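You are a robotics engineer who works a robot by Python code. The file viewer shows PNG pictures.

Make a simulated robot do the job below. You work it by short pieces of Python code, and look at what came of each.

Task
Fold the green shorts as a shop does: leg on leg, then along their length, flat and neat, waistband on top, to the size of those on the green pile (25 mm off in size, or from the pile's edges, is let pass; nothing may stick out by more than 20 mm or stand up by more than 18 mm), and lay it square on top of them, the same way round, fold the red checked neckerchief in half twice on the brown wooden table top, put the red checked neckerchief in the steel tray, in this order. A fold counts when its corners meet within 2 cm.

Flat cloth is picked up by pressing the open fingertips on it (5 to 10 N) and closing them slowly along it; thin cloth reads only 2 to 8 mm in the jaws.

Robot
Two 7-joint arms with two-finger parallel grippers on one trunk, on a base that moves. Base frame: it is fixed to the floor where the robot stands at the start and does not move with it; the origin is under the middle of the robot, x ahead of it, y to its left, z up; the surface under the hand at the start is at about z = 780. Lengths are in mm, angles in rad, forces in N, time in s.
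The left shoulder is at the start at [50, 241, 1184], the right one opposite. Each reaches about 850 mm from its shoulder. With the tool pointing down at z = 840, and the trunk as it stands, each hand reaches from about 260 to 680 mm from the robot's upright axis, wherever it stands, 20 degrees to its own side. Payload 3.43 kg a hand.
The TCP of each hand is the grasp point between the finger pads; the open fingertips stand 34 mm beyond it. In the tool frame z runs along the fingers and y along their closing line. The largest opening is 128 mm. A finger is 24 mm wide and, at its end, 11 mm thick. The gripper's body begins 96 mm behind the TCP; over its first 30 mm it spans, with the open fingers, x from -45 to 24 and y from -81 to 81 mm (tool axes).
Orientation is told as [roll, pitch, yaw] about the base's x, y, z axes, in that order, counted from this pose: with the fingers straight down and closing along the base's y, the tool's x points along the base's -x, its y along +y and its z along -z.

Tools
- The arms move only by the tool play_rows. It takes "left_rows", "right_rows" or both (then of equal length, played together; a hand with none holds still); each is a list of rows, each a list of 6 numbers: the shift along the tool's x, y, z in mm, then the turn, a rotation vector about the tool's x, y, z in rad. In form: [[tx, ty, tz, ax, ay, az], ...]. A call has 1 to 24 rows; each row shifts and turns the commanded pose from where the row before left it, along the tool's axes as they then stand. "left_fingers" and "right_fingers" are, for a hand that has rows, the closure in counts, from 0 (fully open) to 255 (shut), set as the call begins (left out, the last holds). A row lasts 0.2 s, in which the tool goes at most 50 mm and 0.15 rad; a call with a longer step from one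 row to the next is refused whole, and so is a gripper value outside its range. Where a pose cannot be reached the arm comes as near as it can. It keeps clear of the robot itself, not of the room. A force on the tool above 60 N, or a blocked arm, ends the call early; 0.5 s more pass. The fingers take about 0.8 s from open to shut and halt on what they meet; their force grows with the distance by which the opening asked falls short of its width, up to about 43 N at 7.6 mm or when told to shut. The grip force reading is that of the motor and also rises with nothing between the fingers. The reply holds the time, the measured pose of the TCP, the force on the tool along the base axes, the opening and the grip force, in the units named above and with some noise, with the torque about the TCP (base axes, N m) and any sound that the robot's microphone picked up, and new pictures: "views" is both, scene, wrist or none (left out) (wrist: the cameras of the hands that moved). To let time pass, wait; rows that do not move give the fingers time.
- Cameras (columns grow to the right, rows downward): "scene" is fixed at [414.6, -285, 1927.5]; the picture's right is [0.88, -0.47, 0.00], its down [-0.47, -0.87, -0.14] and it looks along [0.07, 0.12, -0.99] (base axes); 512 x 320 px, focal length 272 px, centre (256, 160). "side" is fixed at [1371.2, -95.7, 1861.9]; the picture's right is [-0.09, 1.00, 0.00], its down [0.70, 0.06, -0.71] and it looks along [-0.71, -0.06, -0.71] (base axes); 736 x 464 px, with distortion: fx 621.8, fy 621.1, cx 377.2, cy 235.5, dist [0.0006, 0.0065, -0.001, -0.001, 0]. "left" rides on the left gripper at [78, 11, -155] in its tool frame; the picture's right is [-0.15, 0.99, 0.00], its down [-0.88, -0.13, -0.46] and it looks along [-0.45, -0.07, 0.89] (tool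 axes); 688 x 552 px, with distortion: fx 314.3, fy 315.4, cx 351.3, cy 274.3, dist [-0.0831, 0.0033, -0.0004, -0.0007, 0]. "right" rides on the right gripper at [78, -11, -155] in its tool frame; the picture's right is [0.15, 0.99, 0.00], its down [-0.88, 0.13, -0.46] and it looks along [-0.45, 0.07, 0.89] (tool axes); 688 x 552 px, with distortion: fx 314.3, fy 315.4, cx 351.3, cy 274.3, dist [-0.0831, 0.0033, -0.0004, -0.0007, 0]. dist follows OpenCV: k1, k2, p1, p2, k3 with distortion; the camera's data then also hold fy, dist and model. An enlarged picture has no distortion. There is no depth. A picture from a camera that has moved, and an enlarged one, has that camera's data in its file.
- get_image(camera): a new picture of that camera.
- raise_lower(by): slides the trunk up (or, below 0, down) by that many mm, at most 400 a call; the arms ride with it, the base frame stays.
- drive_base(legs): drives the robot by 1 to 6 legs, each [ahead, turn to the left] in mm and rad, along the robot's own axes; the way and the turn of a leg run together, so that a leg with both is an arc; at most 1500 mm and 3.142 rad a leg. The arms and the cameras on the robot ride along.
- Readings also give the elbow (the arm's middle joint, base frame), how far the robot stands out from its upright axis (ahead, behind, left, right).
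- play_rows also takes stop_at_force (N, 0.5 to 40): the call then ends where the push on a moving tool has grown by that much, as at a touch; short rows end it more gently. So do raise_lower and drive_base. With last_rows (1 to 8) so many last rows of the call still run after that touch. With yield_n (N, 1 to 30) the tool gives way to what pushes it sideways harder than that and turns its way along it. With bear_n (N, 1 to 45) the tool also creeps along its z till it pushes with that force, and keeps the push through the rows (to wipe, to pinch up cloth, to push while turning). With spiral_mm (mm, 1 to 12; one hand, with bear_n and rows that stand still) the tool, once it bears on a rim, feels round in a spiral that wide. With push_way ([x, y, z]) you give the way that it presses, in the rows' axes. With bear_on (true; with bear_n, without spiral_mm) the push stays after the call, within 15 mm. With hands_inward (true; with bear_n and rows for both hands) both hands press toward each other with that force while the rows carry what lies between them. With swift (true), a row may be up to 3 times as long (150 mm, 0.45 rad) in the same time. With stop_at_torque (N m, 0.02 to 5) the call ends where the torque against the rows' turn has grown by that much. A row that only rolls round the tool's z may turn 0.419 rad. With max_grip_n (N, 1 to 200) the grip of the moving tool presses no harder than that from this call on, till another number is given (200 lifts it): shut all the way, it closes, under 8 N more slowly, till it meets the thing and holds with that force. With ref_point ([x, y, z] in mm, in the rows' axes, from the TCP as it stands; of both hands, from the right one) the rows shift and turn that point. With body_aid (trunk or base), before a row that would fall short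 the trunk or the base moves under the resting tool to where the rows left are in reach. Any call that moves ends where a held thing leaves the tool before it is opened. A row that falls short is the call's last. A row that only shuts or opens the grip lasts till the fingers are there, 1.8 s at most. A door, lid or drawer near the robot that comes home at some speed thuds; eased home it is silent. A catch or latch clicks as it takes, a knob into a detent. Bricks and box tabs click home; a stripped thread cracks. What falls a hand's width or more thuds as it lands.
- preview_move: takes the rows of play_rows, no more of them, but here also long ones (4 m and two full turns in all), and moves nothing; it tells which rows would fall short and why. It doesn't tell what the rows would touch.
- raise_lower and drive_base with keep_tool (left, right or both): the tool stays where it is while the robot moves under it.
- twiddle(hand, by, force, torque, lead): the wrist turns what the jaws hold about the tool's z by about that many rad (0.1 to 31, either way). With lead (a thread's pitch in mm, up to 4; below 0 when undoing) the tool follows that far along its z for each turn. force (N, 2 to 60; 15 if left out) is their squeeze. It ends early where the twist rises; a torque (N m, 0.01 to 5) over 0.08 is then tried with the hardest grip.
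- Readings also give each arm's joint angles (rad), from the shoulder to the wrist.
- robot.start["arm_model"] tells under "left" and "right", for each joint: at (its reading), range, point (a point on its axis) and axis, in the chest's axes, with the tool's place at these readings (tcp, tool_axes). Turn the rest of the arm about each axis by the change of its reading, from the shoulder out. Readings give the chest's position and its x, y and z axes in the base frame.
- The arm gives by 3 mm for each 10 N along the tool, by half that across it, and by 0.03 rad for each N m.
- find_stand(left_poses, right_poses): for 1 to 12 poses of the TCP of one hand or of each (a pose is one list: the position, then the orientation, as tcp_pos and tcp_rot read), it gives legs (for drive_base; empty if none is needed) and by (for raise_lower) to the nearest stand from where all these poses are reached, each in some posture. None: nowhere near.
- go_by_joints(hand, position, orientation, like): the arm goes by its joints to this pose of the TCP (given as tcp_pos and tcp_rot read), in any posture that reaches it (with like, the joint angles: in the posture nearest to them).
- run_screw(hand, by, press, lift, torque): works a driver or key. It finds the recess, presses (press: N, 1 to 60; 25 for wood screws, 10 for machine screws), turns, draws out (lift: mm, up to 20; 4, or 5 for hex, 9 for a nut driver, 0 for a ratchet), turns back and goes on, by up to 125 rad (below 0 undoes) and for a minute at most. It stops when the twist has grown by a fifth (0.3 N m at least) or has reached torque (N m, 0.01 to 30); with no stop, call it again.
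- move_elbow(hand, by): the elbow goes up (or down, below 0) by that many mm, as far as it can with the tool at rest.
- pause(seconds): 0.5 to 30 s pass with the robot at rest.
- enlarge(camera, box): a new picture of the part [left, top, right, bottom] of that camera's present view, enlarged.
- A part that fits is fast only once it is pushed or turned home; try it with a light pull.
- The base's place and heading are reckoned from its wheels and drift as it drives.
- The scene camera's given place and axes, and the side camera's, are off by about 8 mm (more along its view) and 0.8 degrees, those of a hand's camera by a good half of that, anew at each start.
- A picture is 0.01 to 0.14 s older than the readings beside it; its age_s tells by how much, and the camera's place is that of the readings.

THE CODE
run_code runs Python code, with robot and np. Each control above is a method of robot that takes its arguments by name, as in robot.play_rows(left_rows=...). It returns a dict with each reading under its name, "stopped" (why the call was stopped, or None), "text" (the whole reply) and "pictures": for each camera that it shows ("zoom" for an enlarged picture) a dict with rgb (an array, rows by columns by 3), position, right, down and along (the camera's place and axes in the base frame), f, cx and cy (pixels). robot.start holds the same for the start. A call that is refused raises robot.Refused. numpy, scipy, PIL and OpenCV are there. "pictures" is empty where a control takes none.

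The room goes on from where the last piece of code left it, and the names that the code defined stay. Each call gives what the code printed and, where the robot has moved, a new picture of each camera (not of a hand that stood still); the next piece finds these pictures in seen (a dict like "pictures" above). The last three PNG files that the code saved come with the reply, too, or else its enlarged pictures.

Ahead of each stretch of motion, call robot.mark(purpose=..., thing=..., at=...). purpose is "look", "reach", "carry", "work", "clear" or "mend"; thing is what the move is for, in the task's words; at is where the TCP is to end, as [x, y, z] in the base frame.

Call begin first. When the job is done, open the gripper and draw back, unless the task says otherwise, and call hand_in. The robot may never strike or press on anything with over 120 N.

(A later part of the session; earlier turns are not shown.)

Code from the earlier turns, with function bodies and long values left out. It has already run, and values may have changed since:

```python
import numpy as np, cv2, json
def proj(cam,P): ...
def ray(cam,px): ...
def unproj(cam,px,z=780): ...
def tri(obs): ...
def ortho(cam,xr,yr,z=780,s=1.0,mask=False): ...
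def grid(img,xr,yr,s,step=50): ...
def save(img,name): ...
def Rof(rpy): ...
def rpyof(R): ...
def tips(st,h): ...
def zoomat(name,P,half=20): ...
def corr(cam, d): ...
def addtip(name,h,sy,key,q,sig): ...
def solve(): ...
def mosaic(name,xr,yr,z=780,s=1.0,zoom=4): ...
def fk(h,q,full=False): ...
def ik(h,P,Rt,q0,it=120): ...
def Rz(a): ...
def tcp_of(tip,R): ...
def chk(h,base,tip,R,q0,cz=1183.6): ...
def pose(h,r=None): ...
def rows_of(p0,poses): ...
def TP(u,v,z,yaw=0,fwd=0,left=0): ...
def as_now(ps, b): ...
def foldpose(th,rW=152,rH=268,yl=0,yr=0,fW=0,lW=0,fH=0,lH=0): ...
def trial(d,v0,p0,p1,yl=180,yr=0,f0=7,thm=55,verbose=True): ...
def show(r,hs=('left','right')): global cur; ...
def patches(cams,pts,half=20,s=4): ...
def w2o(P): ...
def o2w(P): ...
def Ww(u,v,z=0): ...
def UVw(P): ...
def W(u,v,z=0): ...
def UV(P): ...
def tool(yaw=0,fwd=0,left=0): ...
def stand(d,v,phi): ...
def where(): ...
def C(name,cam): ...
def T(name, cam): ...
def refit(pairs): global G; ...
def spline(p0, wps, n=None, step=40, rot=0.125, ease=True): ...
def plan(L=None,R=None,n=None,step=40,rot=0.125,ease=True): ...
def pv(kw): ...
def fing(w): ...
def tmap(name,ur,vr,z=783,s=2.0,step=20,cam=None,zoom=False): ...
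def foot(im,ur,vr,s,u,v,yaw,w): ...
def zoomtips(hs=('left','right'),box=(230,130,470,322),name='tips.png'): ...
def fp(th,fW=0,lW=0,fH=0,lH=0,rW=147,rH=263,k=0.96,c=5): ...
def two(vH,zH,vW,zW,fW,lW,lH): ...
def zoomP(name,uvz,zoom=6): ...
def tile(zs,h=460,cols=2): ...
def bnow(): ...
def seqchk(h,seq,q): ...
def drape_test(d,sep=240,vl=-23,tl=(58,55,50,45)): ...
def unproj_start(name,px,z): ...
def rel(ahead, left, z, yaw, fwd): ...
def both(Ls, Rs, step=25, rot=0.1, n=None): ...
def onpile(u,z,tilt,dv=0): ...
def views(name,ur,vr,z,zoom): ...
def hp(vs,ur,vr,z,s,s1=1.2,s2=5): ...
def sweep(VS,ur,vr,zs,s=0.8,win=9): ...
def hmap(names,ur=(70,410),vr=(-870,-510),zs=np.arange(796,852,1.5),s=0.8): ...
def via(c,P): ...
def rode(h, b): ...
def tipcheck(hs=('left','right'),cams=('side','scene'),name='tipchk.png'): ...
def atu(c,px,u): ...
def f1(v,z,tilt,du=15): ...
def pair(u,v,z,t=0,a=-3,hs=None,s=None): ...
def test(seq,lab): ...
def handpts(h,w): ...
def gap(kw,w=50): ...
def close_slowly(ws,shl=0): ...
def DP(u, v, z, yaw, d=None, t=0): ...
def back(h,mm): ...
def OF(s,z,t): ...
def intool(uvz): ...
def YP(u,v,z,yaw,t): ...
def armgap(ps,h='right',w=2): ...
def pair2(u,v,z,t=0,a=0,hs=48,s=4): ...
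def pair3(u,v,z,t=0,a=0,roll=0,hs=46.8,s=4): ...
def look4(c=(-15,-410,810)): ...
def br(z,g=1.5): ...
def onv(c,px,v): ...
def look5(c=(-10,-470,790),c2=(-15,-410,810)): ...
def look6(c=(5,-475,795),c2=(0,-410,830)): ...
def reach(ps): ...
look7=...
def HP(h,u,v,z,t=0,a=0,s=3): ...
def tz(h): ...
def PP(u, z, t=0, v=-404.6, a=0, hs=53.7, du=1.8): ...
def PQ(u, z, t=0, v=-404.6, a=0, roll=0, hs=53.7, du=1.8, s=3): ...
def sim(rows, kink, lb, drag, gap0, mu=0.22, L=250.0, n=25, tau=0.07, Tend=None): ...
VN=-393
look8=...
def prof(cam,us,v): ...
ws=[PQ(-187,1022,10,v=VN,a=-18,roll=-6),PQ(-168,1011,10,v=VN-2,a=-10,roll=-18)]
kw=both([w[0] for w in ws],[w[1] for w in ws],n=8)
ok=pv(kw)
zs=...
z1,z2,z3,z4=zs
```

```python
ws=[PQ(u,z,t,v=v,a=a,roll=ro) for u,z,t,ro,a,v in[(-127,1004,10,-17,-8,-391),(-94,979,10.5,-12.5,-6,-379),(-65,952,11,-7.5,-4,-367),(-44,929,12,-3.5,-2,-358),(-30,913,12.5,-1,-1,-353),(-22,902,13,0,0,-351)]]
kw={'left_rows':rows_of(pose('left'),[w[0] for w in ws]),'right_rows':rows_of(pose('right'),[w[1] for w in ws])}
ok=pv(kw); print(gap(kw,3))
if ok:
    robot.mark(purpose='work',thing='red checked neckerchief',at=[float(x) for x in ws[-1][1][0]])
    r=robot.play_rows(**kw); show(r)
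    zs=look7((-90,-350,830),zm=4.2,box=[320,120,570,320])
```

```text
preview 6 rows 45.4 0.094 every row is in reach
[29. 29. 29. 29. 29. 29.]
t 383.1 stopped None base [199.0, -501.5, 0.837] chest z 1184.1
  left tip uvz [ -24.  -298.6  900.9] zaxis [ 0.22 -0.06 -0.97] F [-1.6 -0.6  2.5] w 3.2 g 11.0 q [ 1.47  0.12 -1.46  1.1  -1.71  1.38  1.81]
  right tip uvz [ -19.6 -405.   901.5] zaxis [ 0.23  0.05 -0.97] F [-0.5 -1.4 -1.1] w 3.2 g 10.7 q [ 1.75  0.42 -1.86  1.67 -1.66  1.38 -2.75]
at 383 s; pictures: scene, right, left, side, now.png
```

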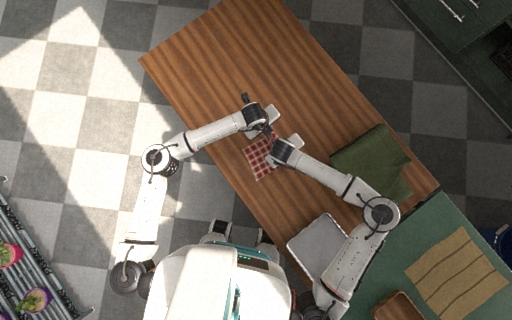

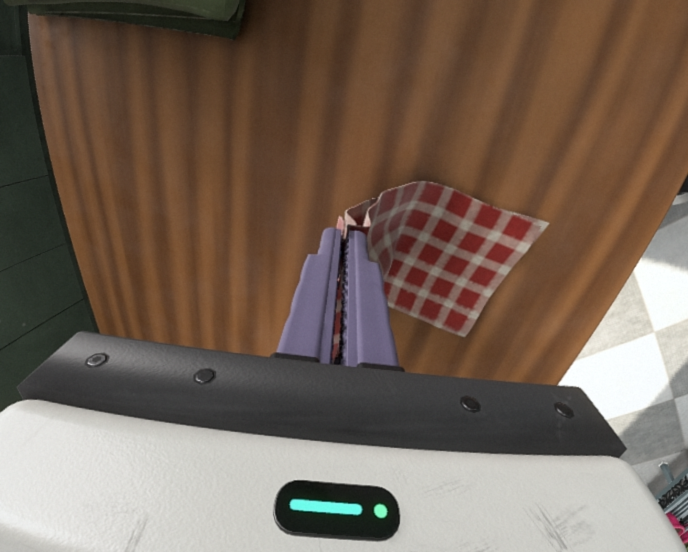

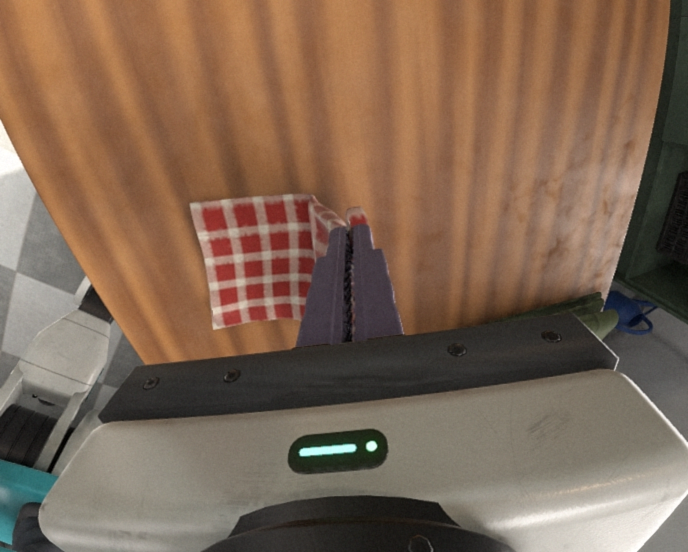

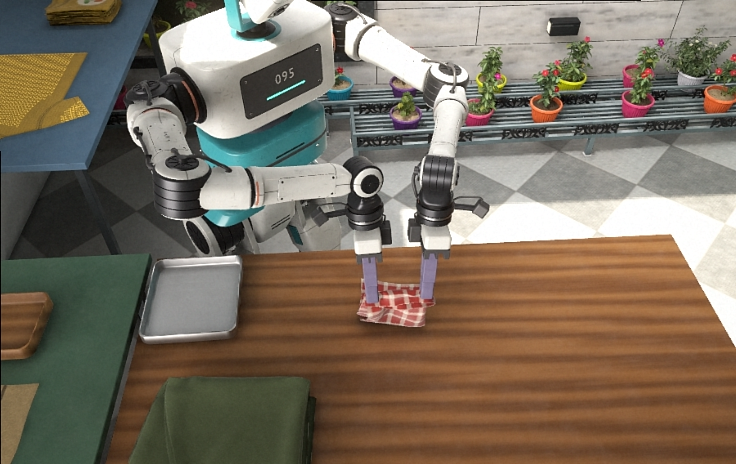

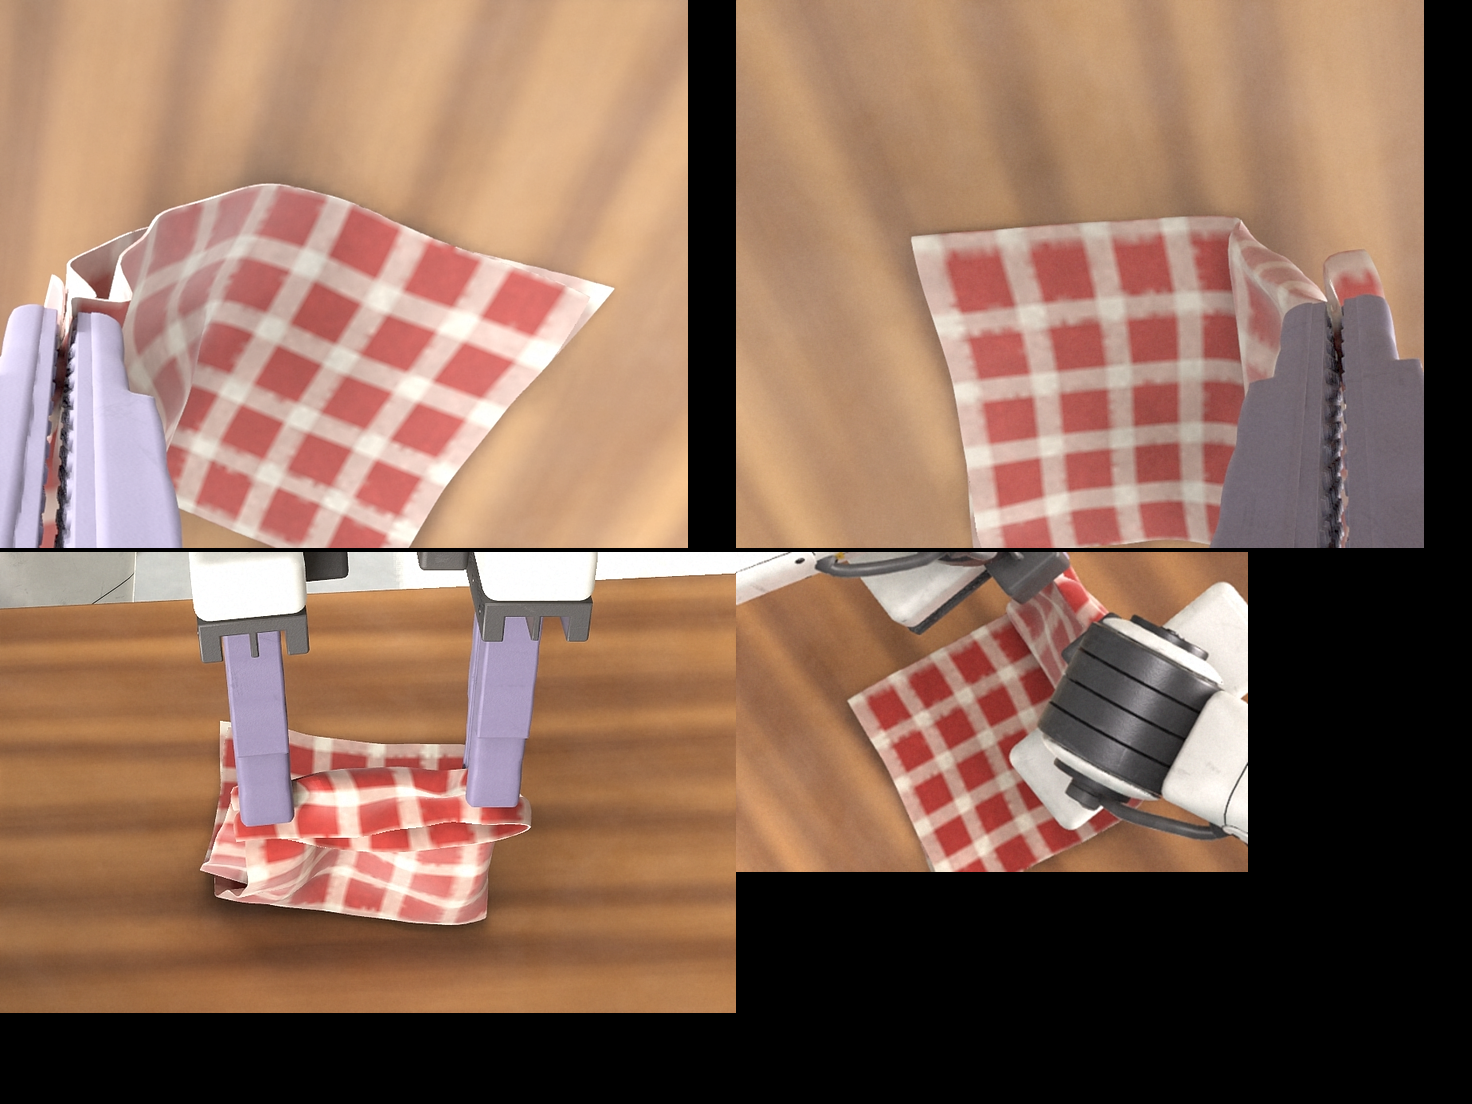

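```python
z1,z2,z3,z4=zs
NLp=unproj(z1,(614,288),780); NRp=unproj(z1,(589,293),781.5); Mnp=unproj(z2,(912-736,237),783)
print('NL',NLp.round(1),'NR',NRp.round(1),'Mn',Mnp.round(1),tri([(z2,(912-736,237)),(z4,(848-736,149))]).round(1))
print('right edge',[unproj(z1,p,781.5).round(1) for p in((510,263),(425,234),(340,200))])
print('M edge',[unproj(z2,(p[0]-736,p[1]),783).round(1) for p in((1005,230),(1092,224),(1175,218),(1238,219))])
cr=T('right',robot.get_image(camera='right')['pictures']['right']); cl=T('left',robot.get_image(camera='left')['pictures']['left'])
ur_,vr_=(-200,20),(-460,-250)
save(np.hstack([grid(ortho(cl,ur_,vr_,782,3.0),ur_,vr_,3.0,20),grid(ortho(cr,ur_,vr_,782,3.0),ur_,vr_,3.0,20)]),'now.png')
```

```text
NL [-180.6 -419.2  780. ] NR [-173.4 -416.2  781.5] Mn [-147.9 -276.4  783. ] [-149.9 -277.9  776.1]
right edge [array([-145.5, -420.6,  781.5]), array([-115.5, -424.3,  781.5]), array([ -84.6, -429.8,  781.5])]
M edge [array([-117.2, -280.8,  783. ]), array([ -87.4, -285.4,  783. ]), array([ -57.8, -289.7,  783. ]), array([ -35. , -295.2,  783. ])]
at 383 s; pictures: now.png
```

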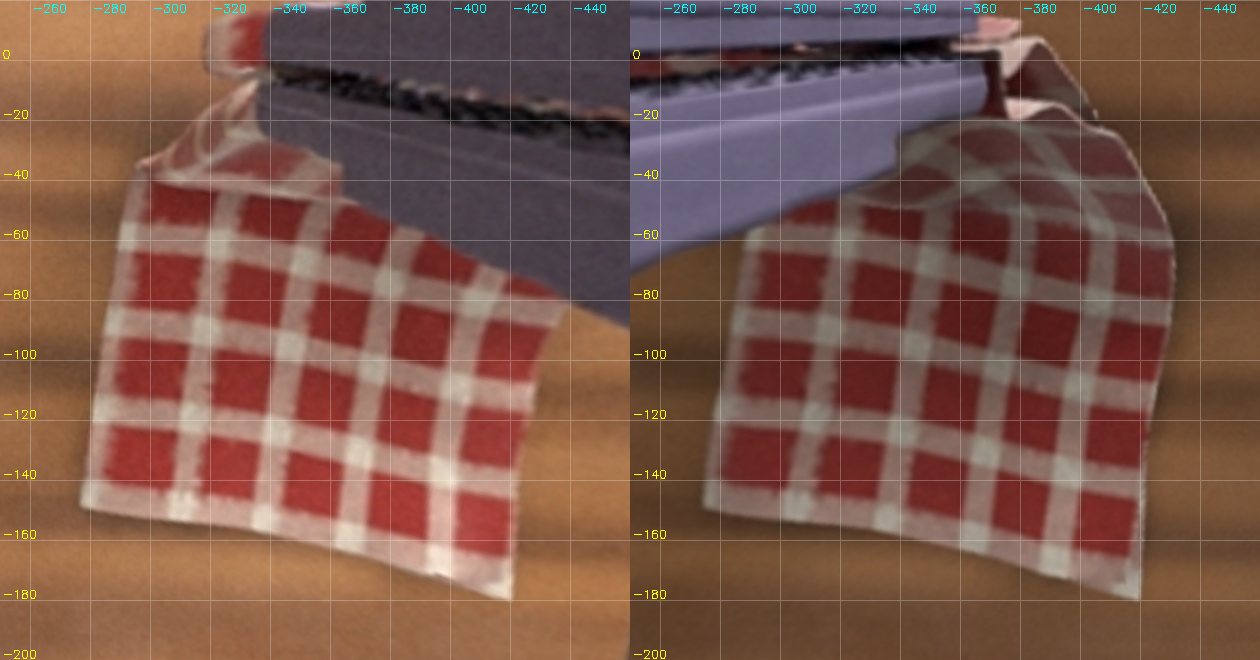

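```python
E0=np.array([-162.5,-347.]); aN=np.radians(-9); eN=np.array([np.cos(aN),np.sin(aN)]); nN=np.array([-eN[1],eN[0]])
def PS(s,z,t,a=-9,q=-1.4): p=E0+s*eN+q*nN; return PQ(p[0],z,t,v=p[1],a=a)
ws=[PS(156,882,14,-7,3),PS(158,870,16,-9),PS(135,868,24,-9),PS(105,859,35,-9),PS(78,838,44,-8.5),PS(64,816,47,-8)]
kw=both([w[0] for w in ws],[w[1] for w in ws],n=22); ok=pv(kw); print(gap(kw,3))
if ok:
    robot.mark(purpose='work',thing='red checked neckerchief',at=[float(x) for x in PS(54,796,48,-7.6)[1][0]])
    r=robot.play_rows(**kw); show(r)
    zs=look7((-90,-355,800),zm=5.5,box=[240,120,480,312])
```

```text
preview 22 rows 12.7 0.052 every row is in reach
[29. 29. 29. 29. 29. 29. 29. 29. 29. 29. 29. 29. 29. 29. 29. 29. 29. 29. 29. 29. 29. 29.]
t 388.0 stopped None base [199.0, -501.5, 0.837] chest z 1183.6
  left tip uvz [ -93.6 -304.8  817.1] zaxis [ 0.71 -0.16 -0.68] F [-1.1 -1.2  1.1] w 3.2 g 10.0 q [ 1.02  0.72 -1.48  1.83 -2.31  0.62  1.99]
  right tip uvz [-105.3 -411.2  816.3] zaxis [ 0.73 -0.06 -0.68] F [ 2.4 -1.4 -1. ] w 3.2 g 10.8 q [ 1.55 -0.19 -2.17  1.63 -2.01  1.72 -1.95]
at 388 s; pictures: scene, right, left, side, now.png
```

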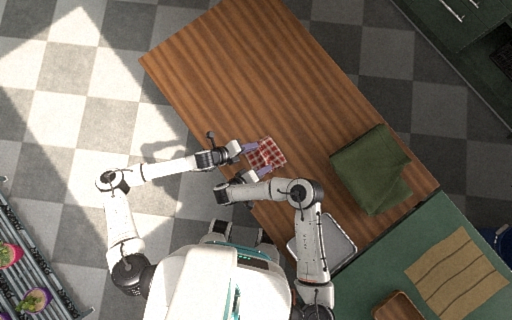

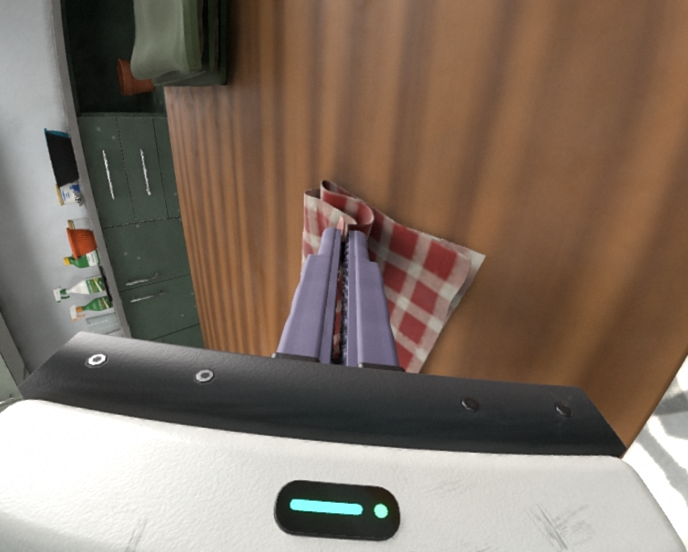

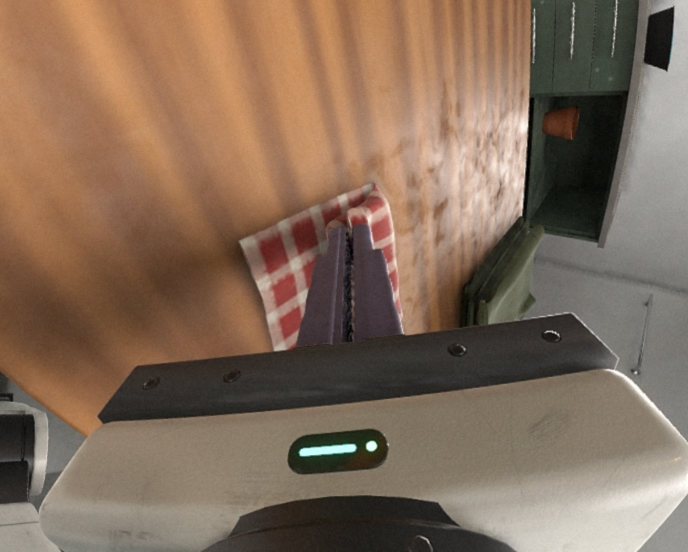

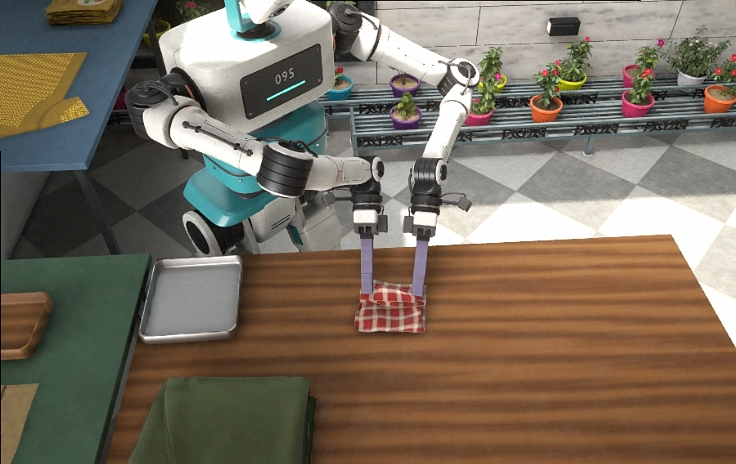

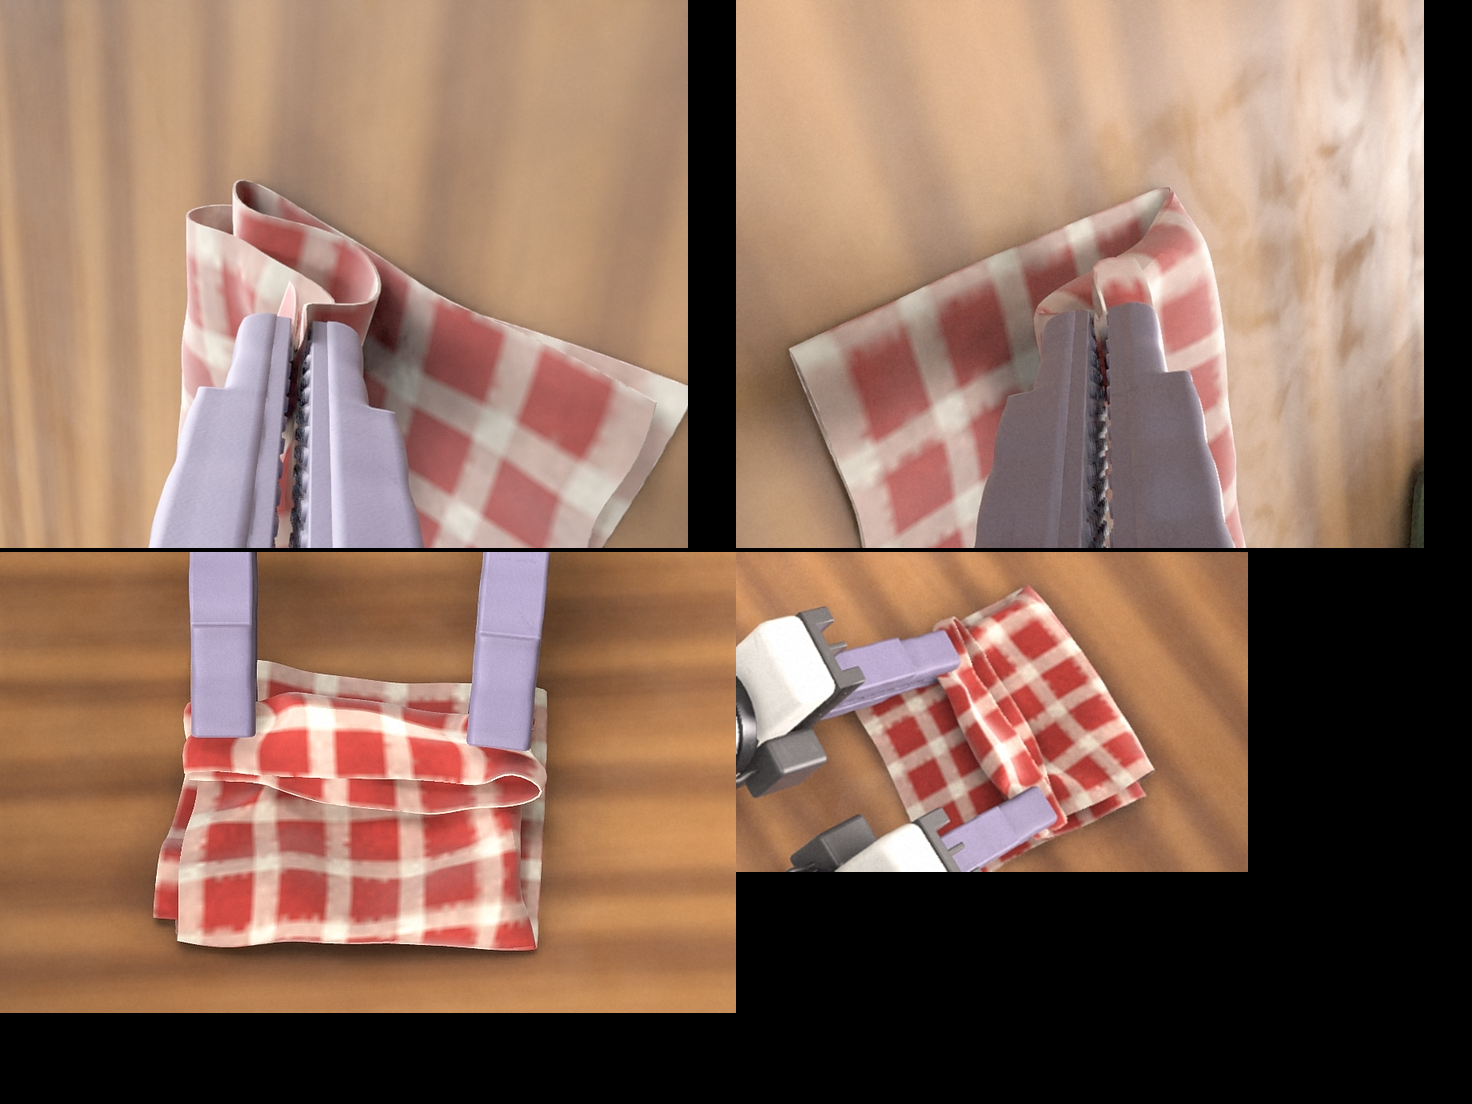

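```python
z1,z2,z3,z4=zs
cr=T('right',robot.get_image(camera='right')['pictures']['right'])
za=T('right',robot.enlarge(camera='right',box=[400,210,500,290])['pictures']['zoom'])
zb=T('right',robot.enlarge(camera='right',box=[295,170,395,250])['pictures']['zoom'])
zc=T('left',robot.enlarge(camera='left',box=[310,175,410,255])['pictures']['zoom'])
zd=zoomP('side',(-80,-410,805),12)
save(tile([br(za),br(zb),br(zc),zd]),'now.png')
print('NR',unproj(z1,(656,403),781.5).round(1),'NL',unproj(cr,(486,255),780).round(1),'Mn',unproj(z2,(790-736,348),783).round(1),unproj(z3,(547,138),783).round(1))
print('fold R',tri([(z1,(238,182)),(z3,(154,365))]).round(1),'fold L',tri([(z1,(189,212)),(z3,(178,388))]).round(1),'fold M',tri([(z2,(1168-736,188)),(z3,(536,397))]).round(1))
```

```text
NR [-173.8 -416.   781.5] NL [-180.4 -421.   780. ] Mn [-149.7 -277.9  783. ] [-149.1 -278.2  783. ]
fold R [ -42.7 -443.1  784.9] fold L [ -27.  -433.6  790.9] fold M [ -20.4 -298.5  782. ]
at 388 s; pictures: now.png
```

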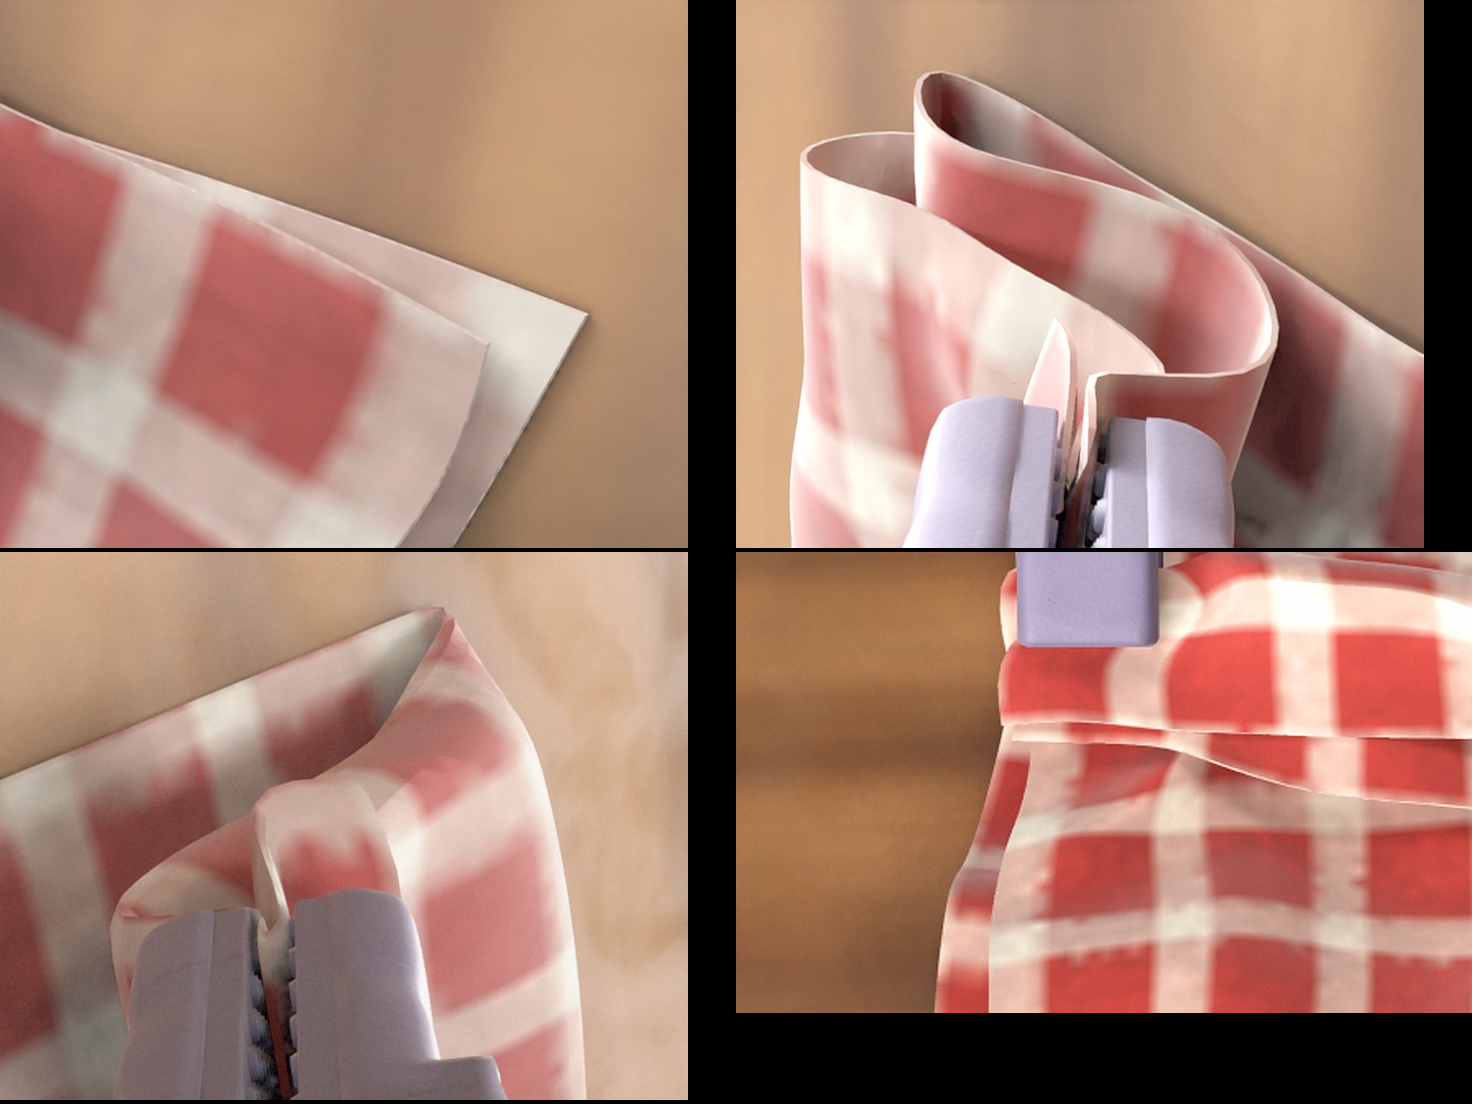

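```python
ws=[PS(85,848,42,-8.5),PS(120,868,32,-9),PS(158,872,22,-9),PS(166,858,20,-9),PS(140,858,25,-9),PS(108,851,35,-9),PS(82,835,43,-8.5),PS(66,815,47,-8)]
kw=both([w[0] for w in ws],[w[1] for w in ws],n=24); ok=pv(kw); print(gap(kw,3).min())
if ok:
    robot.mark(purpose='work',thing='red checked neckerchief',at=[float(x) for x in PS(54,796,48,-7.6)[1][0]])
    r=robot.play_rows(**kw); show(r)
    zs=look7((-90,-355,800),zm=5.5,box=[270,130,510,322])
```

```text
preview 24 rows 16.6 0.063 every row is in reach
29.0
t 393.2 stopped None base [199.0, -501.5, 0.837] chest z 1183.5
  left tip uvz [ -92.1 -306.   814.4] zaxis [ 0.71 -0.17 -0.68] F [-1.1  0.3 -0.9] w 3.2 g 10.0 q [ 1.03  0.71 -1.49  1.82 -2.32  0.62  2.  ]
  right tip uvz [-103.5 -411.8  815.2] zaxis [ 0.73 -0.07 -0.68] F [ 1.9 -1.3 -0.3] w 3.2 g 10.2 q [ 1.55 -0.19 -2.17  1.63 -2.    1.72 -1.96]
at 393 s; pictures: scene, side, now.png
```

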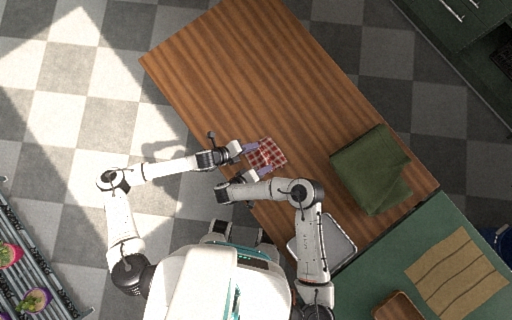

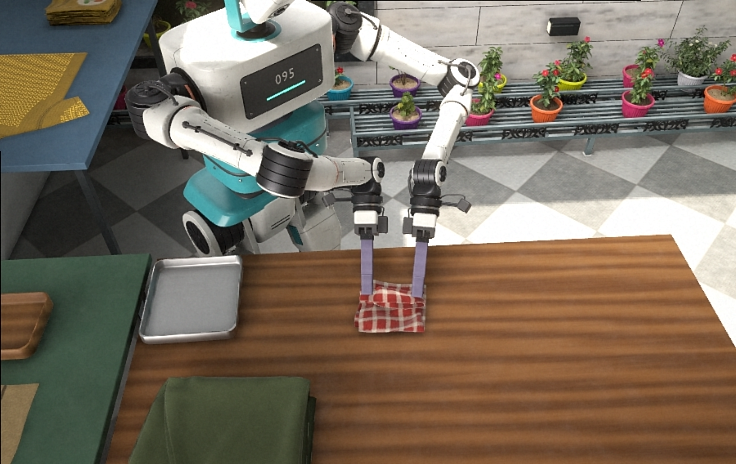

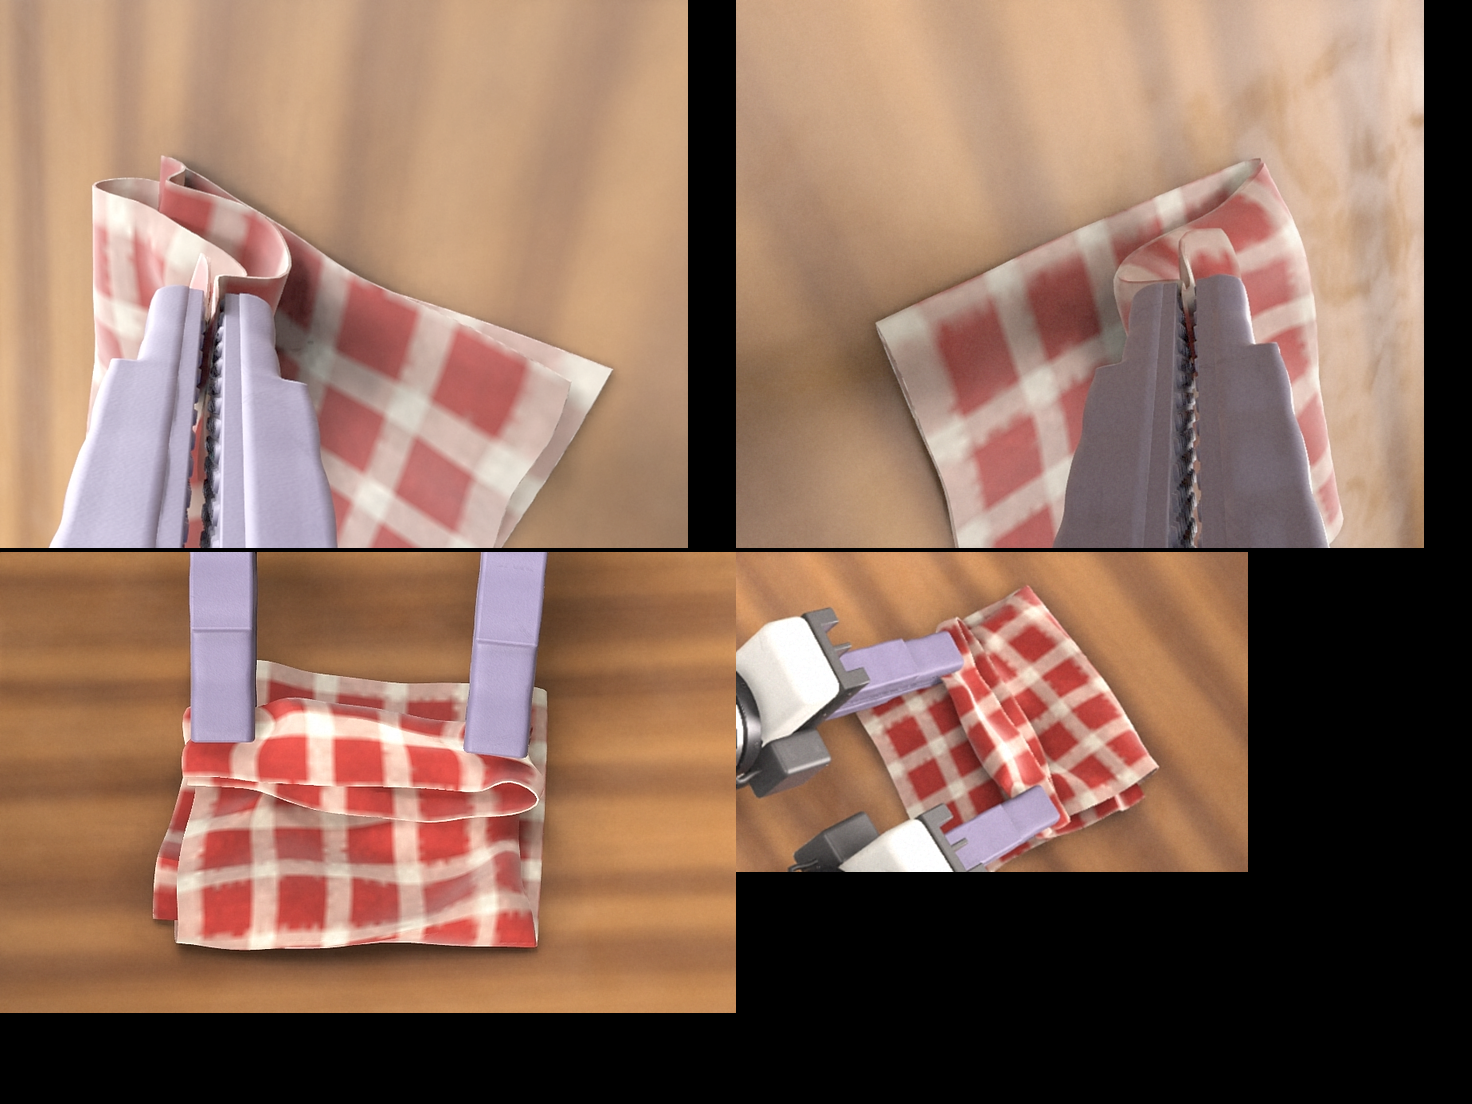

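```python
ws=[PS(57,806,48,-13),PS(50.5,797,48,-17.5)]
for w in ws[-1]: q=UV(w[0]+34*w[1][:,2]); print(q.round(1))
kw=both([w[0] for w in ws],[w[1] for w in ws],n=7); ok=pv(kw); print(gap(kw,3).min())
if ok:
    r=robot.play_rows(**kw); show(r)
    zs=look7((-100,-355,795),zm=5.5,box=[270,130,510,322])
```

```text
[ -98.4 -304.5  797. ]
[-127.3 -408.   797. ]
preview 7 rows 5.5 0.03 every row is in reach
28.0
t 395.0 stopped None base [199.0, -501.5, 0.837] chest z 1183.9
  left tip uvz [ -98.  -304.   796.8] zaxis [ 0.69 -0.28 -0.67] F [-0.4 -2.5  0.1] w 3.0 g 10.0 q [ 1.13  0.72 -1.66  1.7  -1.91  0.41  1.55]
  right tip uvz [-127.1 -408.4  797.1] zaxis [ 0.72 -0.19 -0.67] F [ 3.4 -0.4  0. ] w 3.2 g 9.9 q [ 1.45 -0.3  -2.16  1.41 -1.93  1.78 -1.91]
at 395 s; pictures: scene, right, left, side, now.png
```

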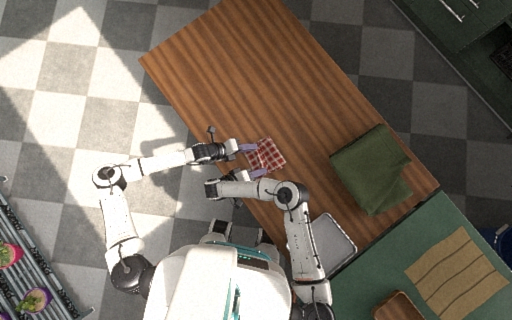

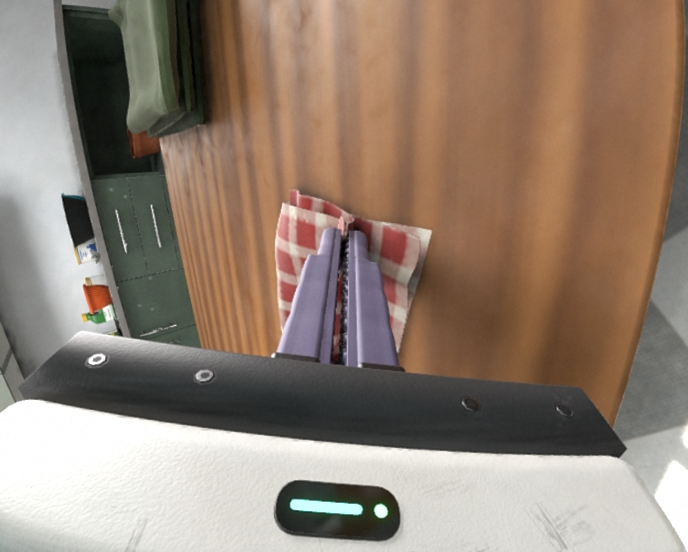

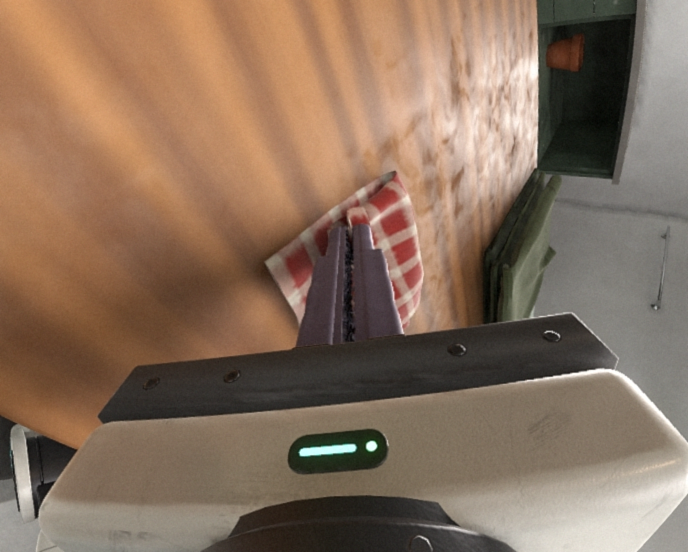

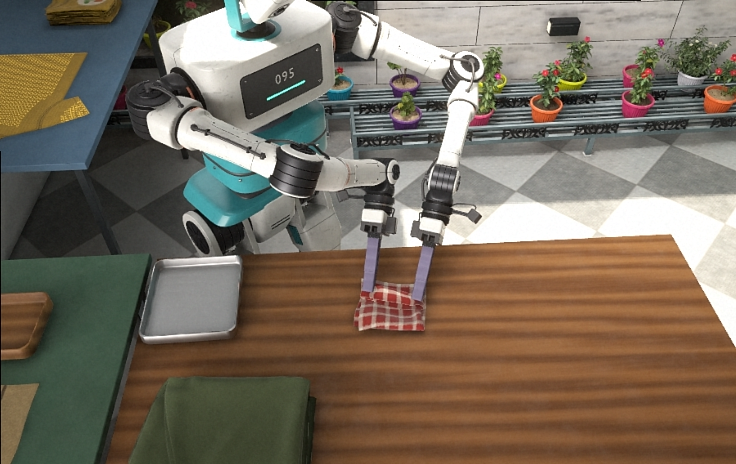

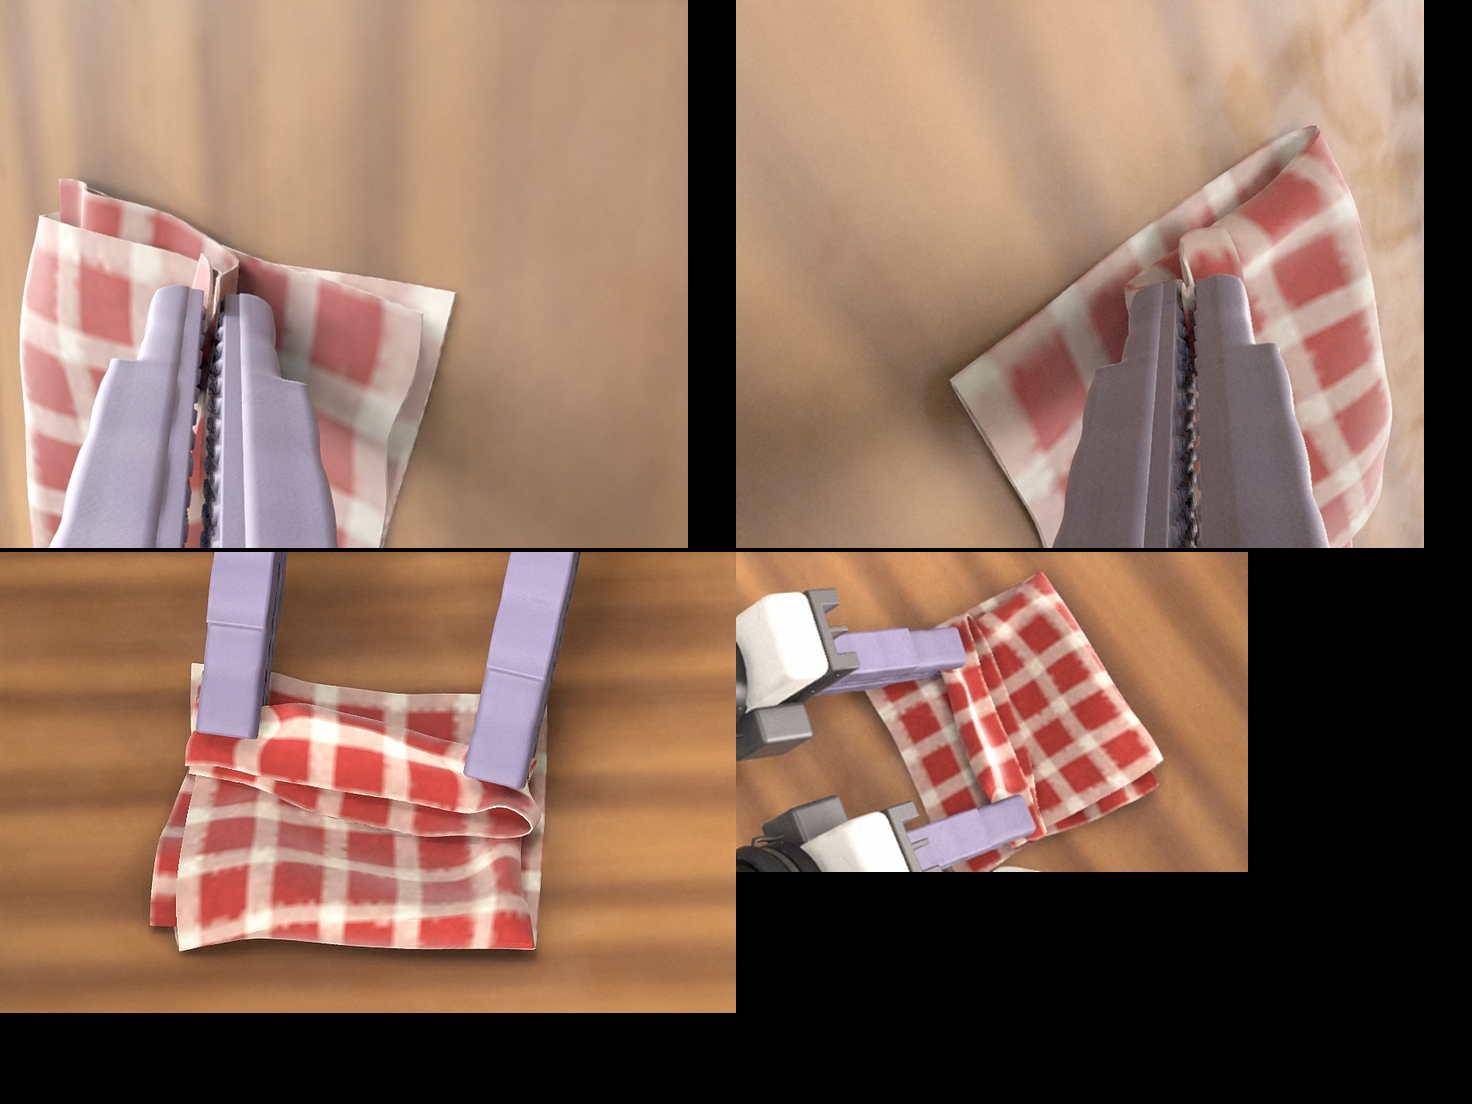

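```python
z1,z2,z3,z4=zs
print('NR',unproj(z1,(421,313),781.5).round(1),'NL',unproj(z1,(456,291),780).round(1),'Mn',unproj(z2,(950-736,379),783).round(1))
print('fold R',tri([(z1,(61,180)),(z3,(150,372))]).round(1),'fold L',tri([(z1,(40,216)),(z3,(180,398))]).round(1),'fold M',tri([(z2,(1316-736,126)),(z3,(534,397))]).round(1))
def upfwd(h,mm):
    P,R=pose(h); y=R[:,1]*np.sign(R[2,1]); return P+mm*y,R
kw=both([upfwd('left',14)],[upfwd('right',14)],n=3)
robot.mark(purpose='clear',thing='red checked neckerchief',at=[float(x) for x in upfwd('right',14)[0]])
r=robot.play_rows(**kw,left_fingers=fing(32),right_fingers=fing(32)); show(r)
zs=look7((-110,-355,795),zm=5.5,box=[270,130,510,322])
```

```text
NR [-174.2 -416.2  781.5] NL [-181.2 -421.   780. ] Mn [-150.1 -277.2  783. ]
fold R [ -46.1 -444.7  782.7] fold L [ -32.5 -433.8  783.3] fold M [ -21.6 -299.1  787.3]
t 396.1 stopped None base [199.0, -501.5, 0.837] chest z 1183.9
  left tip uvz [ -89.4 -306.7  806.9] zaxis [ 0.69 -0.29 -0.67] F [-0.5 -2.1 -1. ] w 32.0 g 0.0 q [ 1.15  0.7  -1.64  1.7  -1.91  0.44  1.57]
  right tip uvz [-118.4 -411.   807.5] zaxis [ 0.72 -0.19 -0.67] F [ 0.7 -2.3 -2.2] w 32.2 g 0.0 q [ 1.49 -0.27 -2.15  1.45 -1.93  1.78 -1.91]
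at 396 s; pictures: scene, right, left, side, now.png
```

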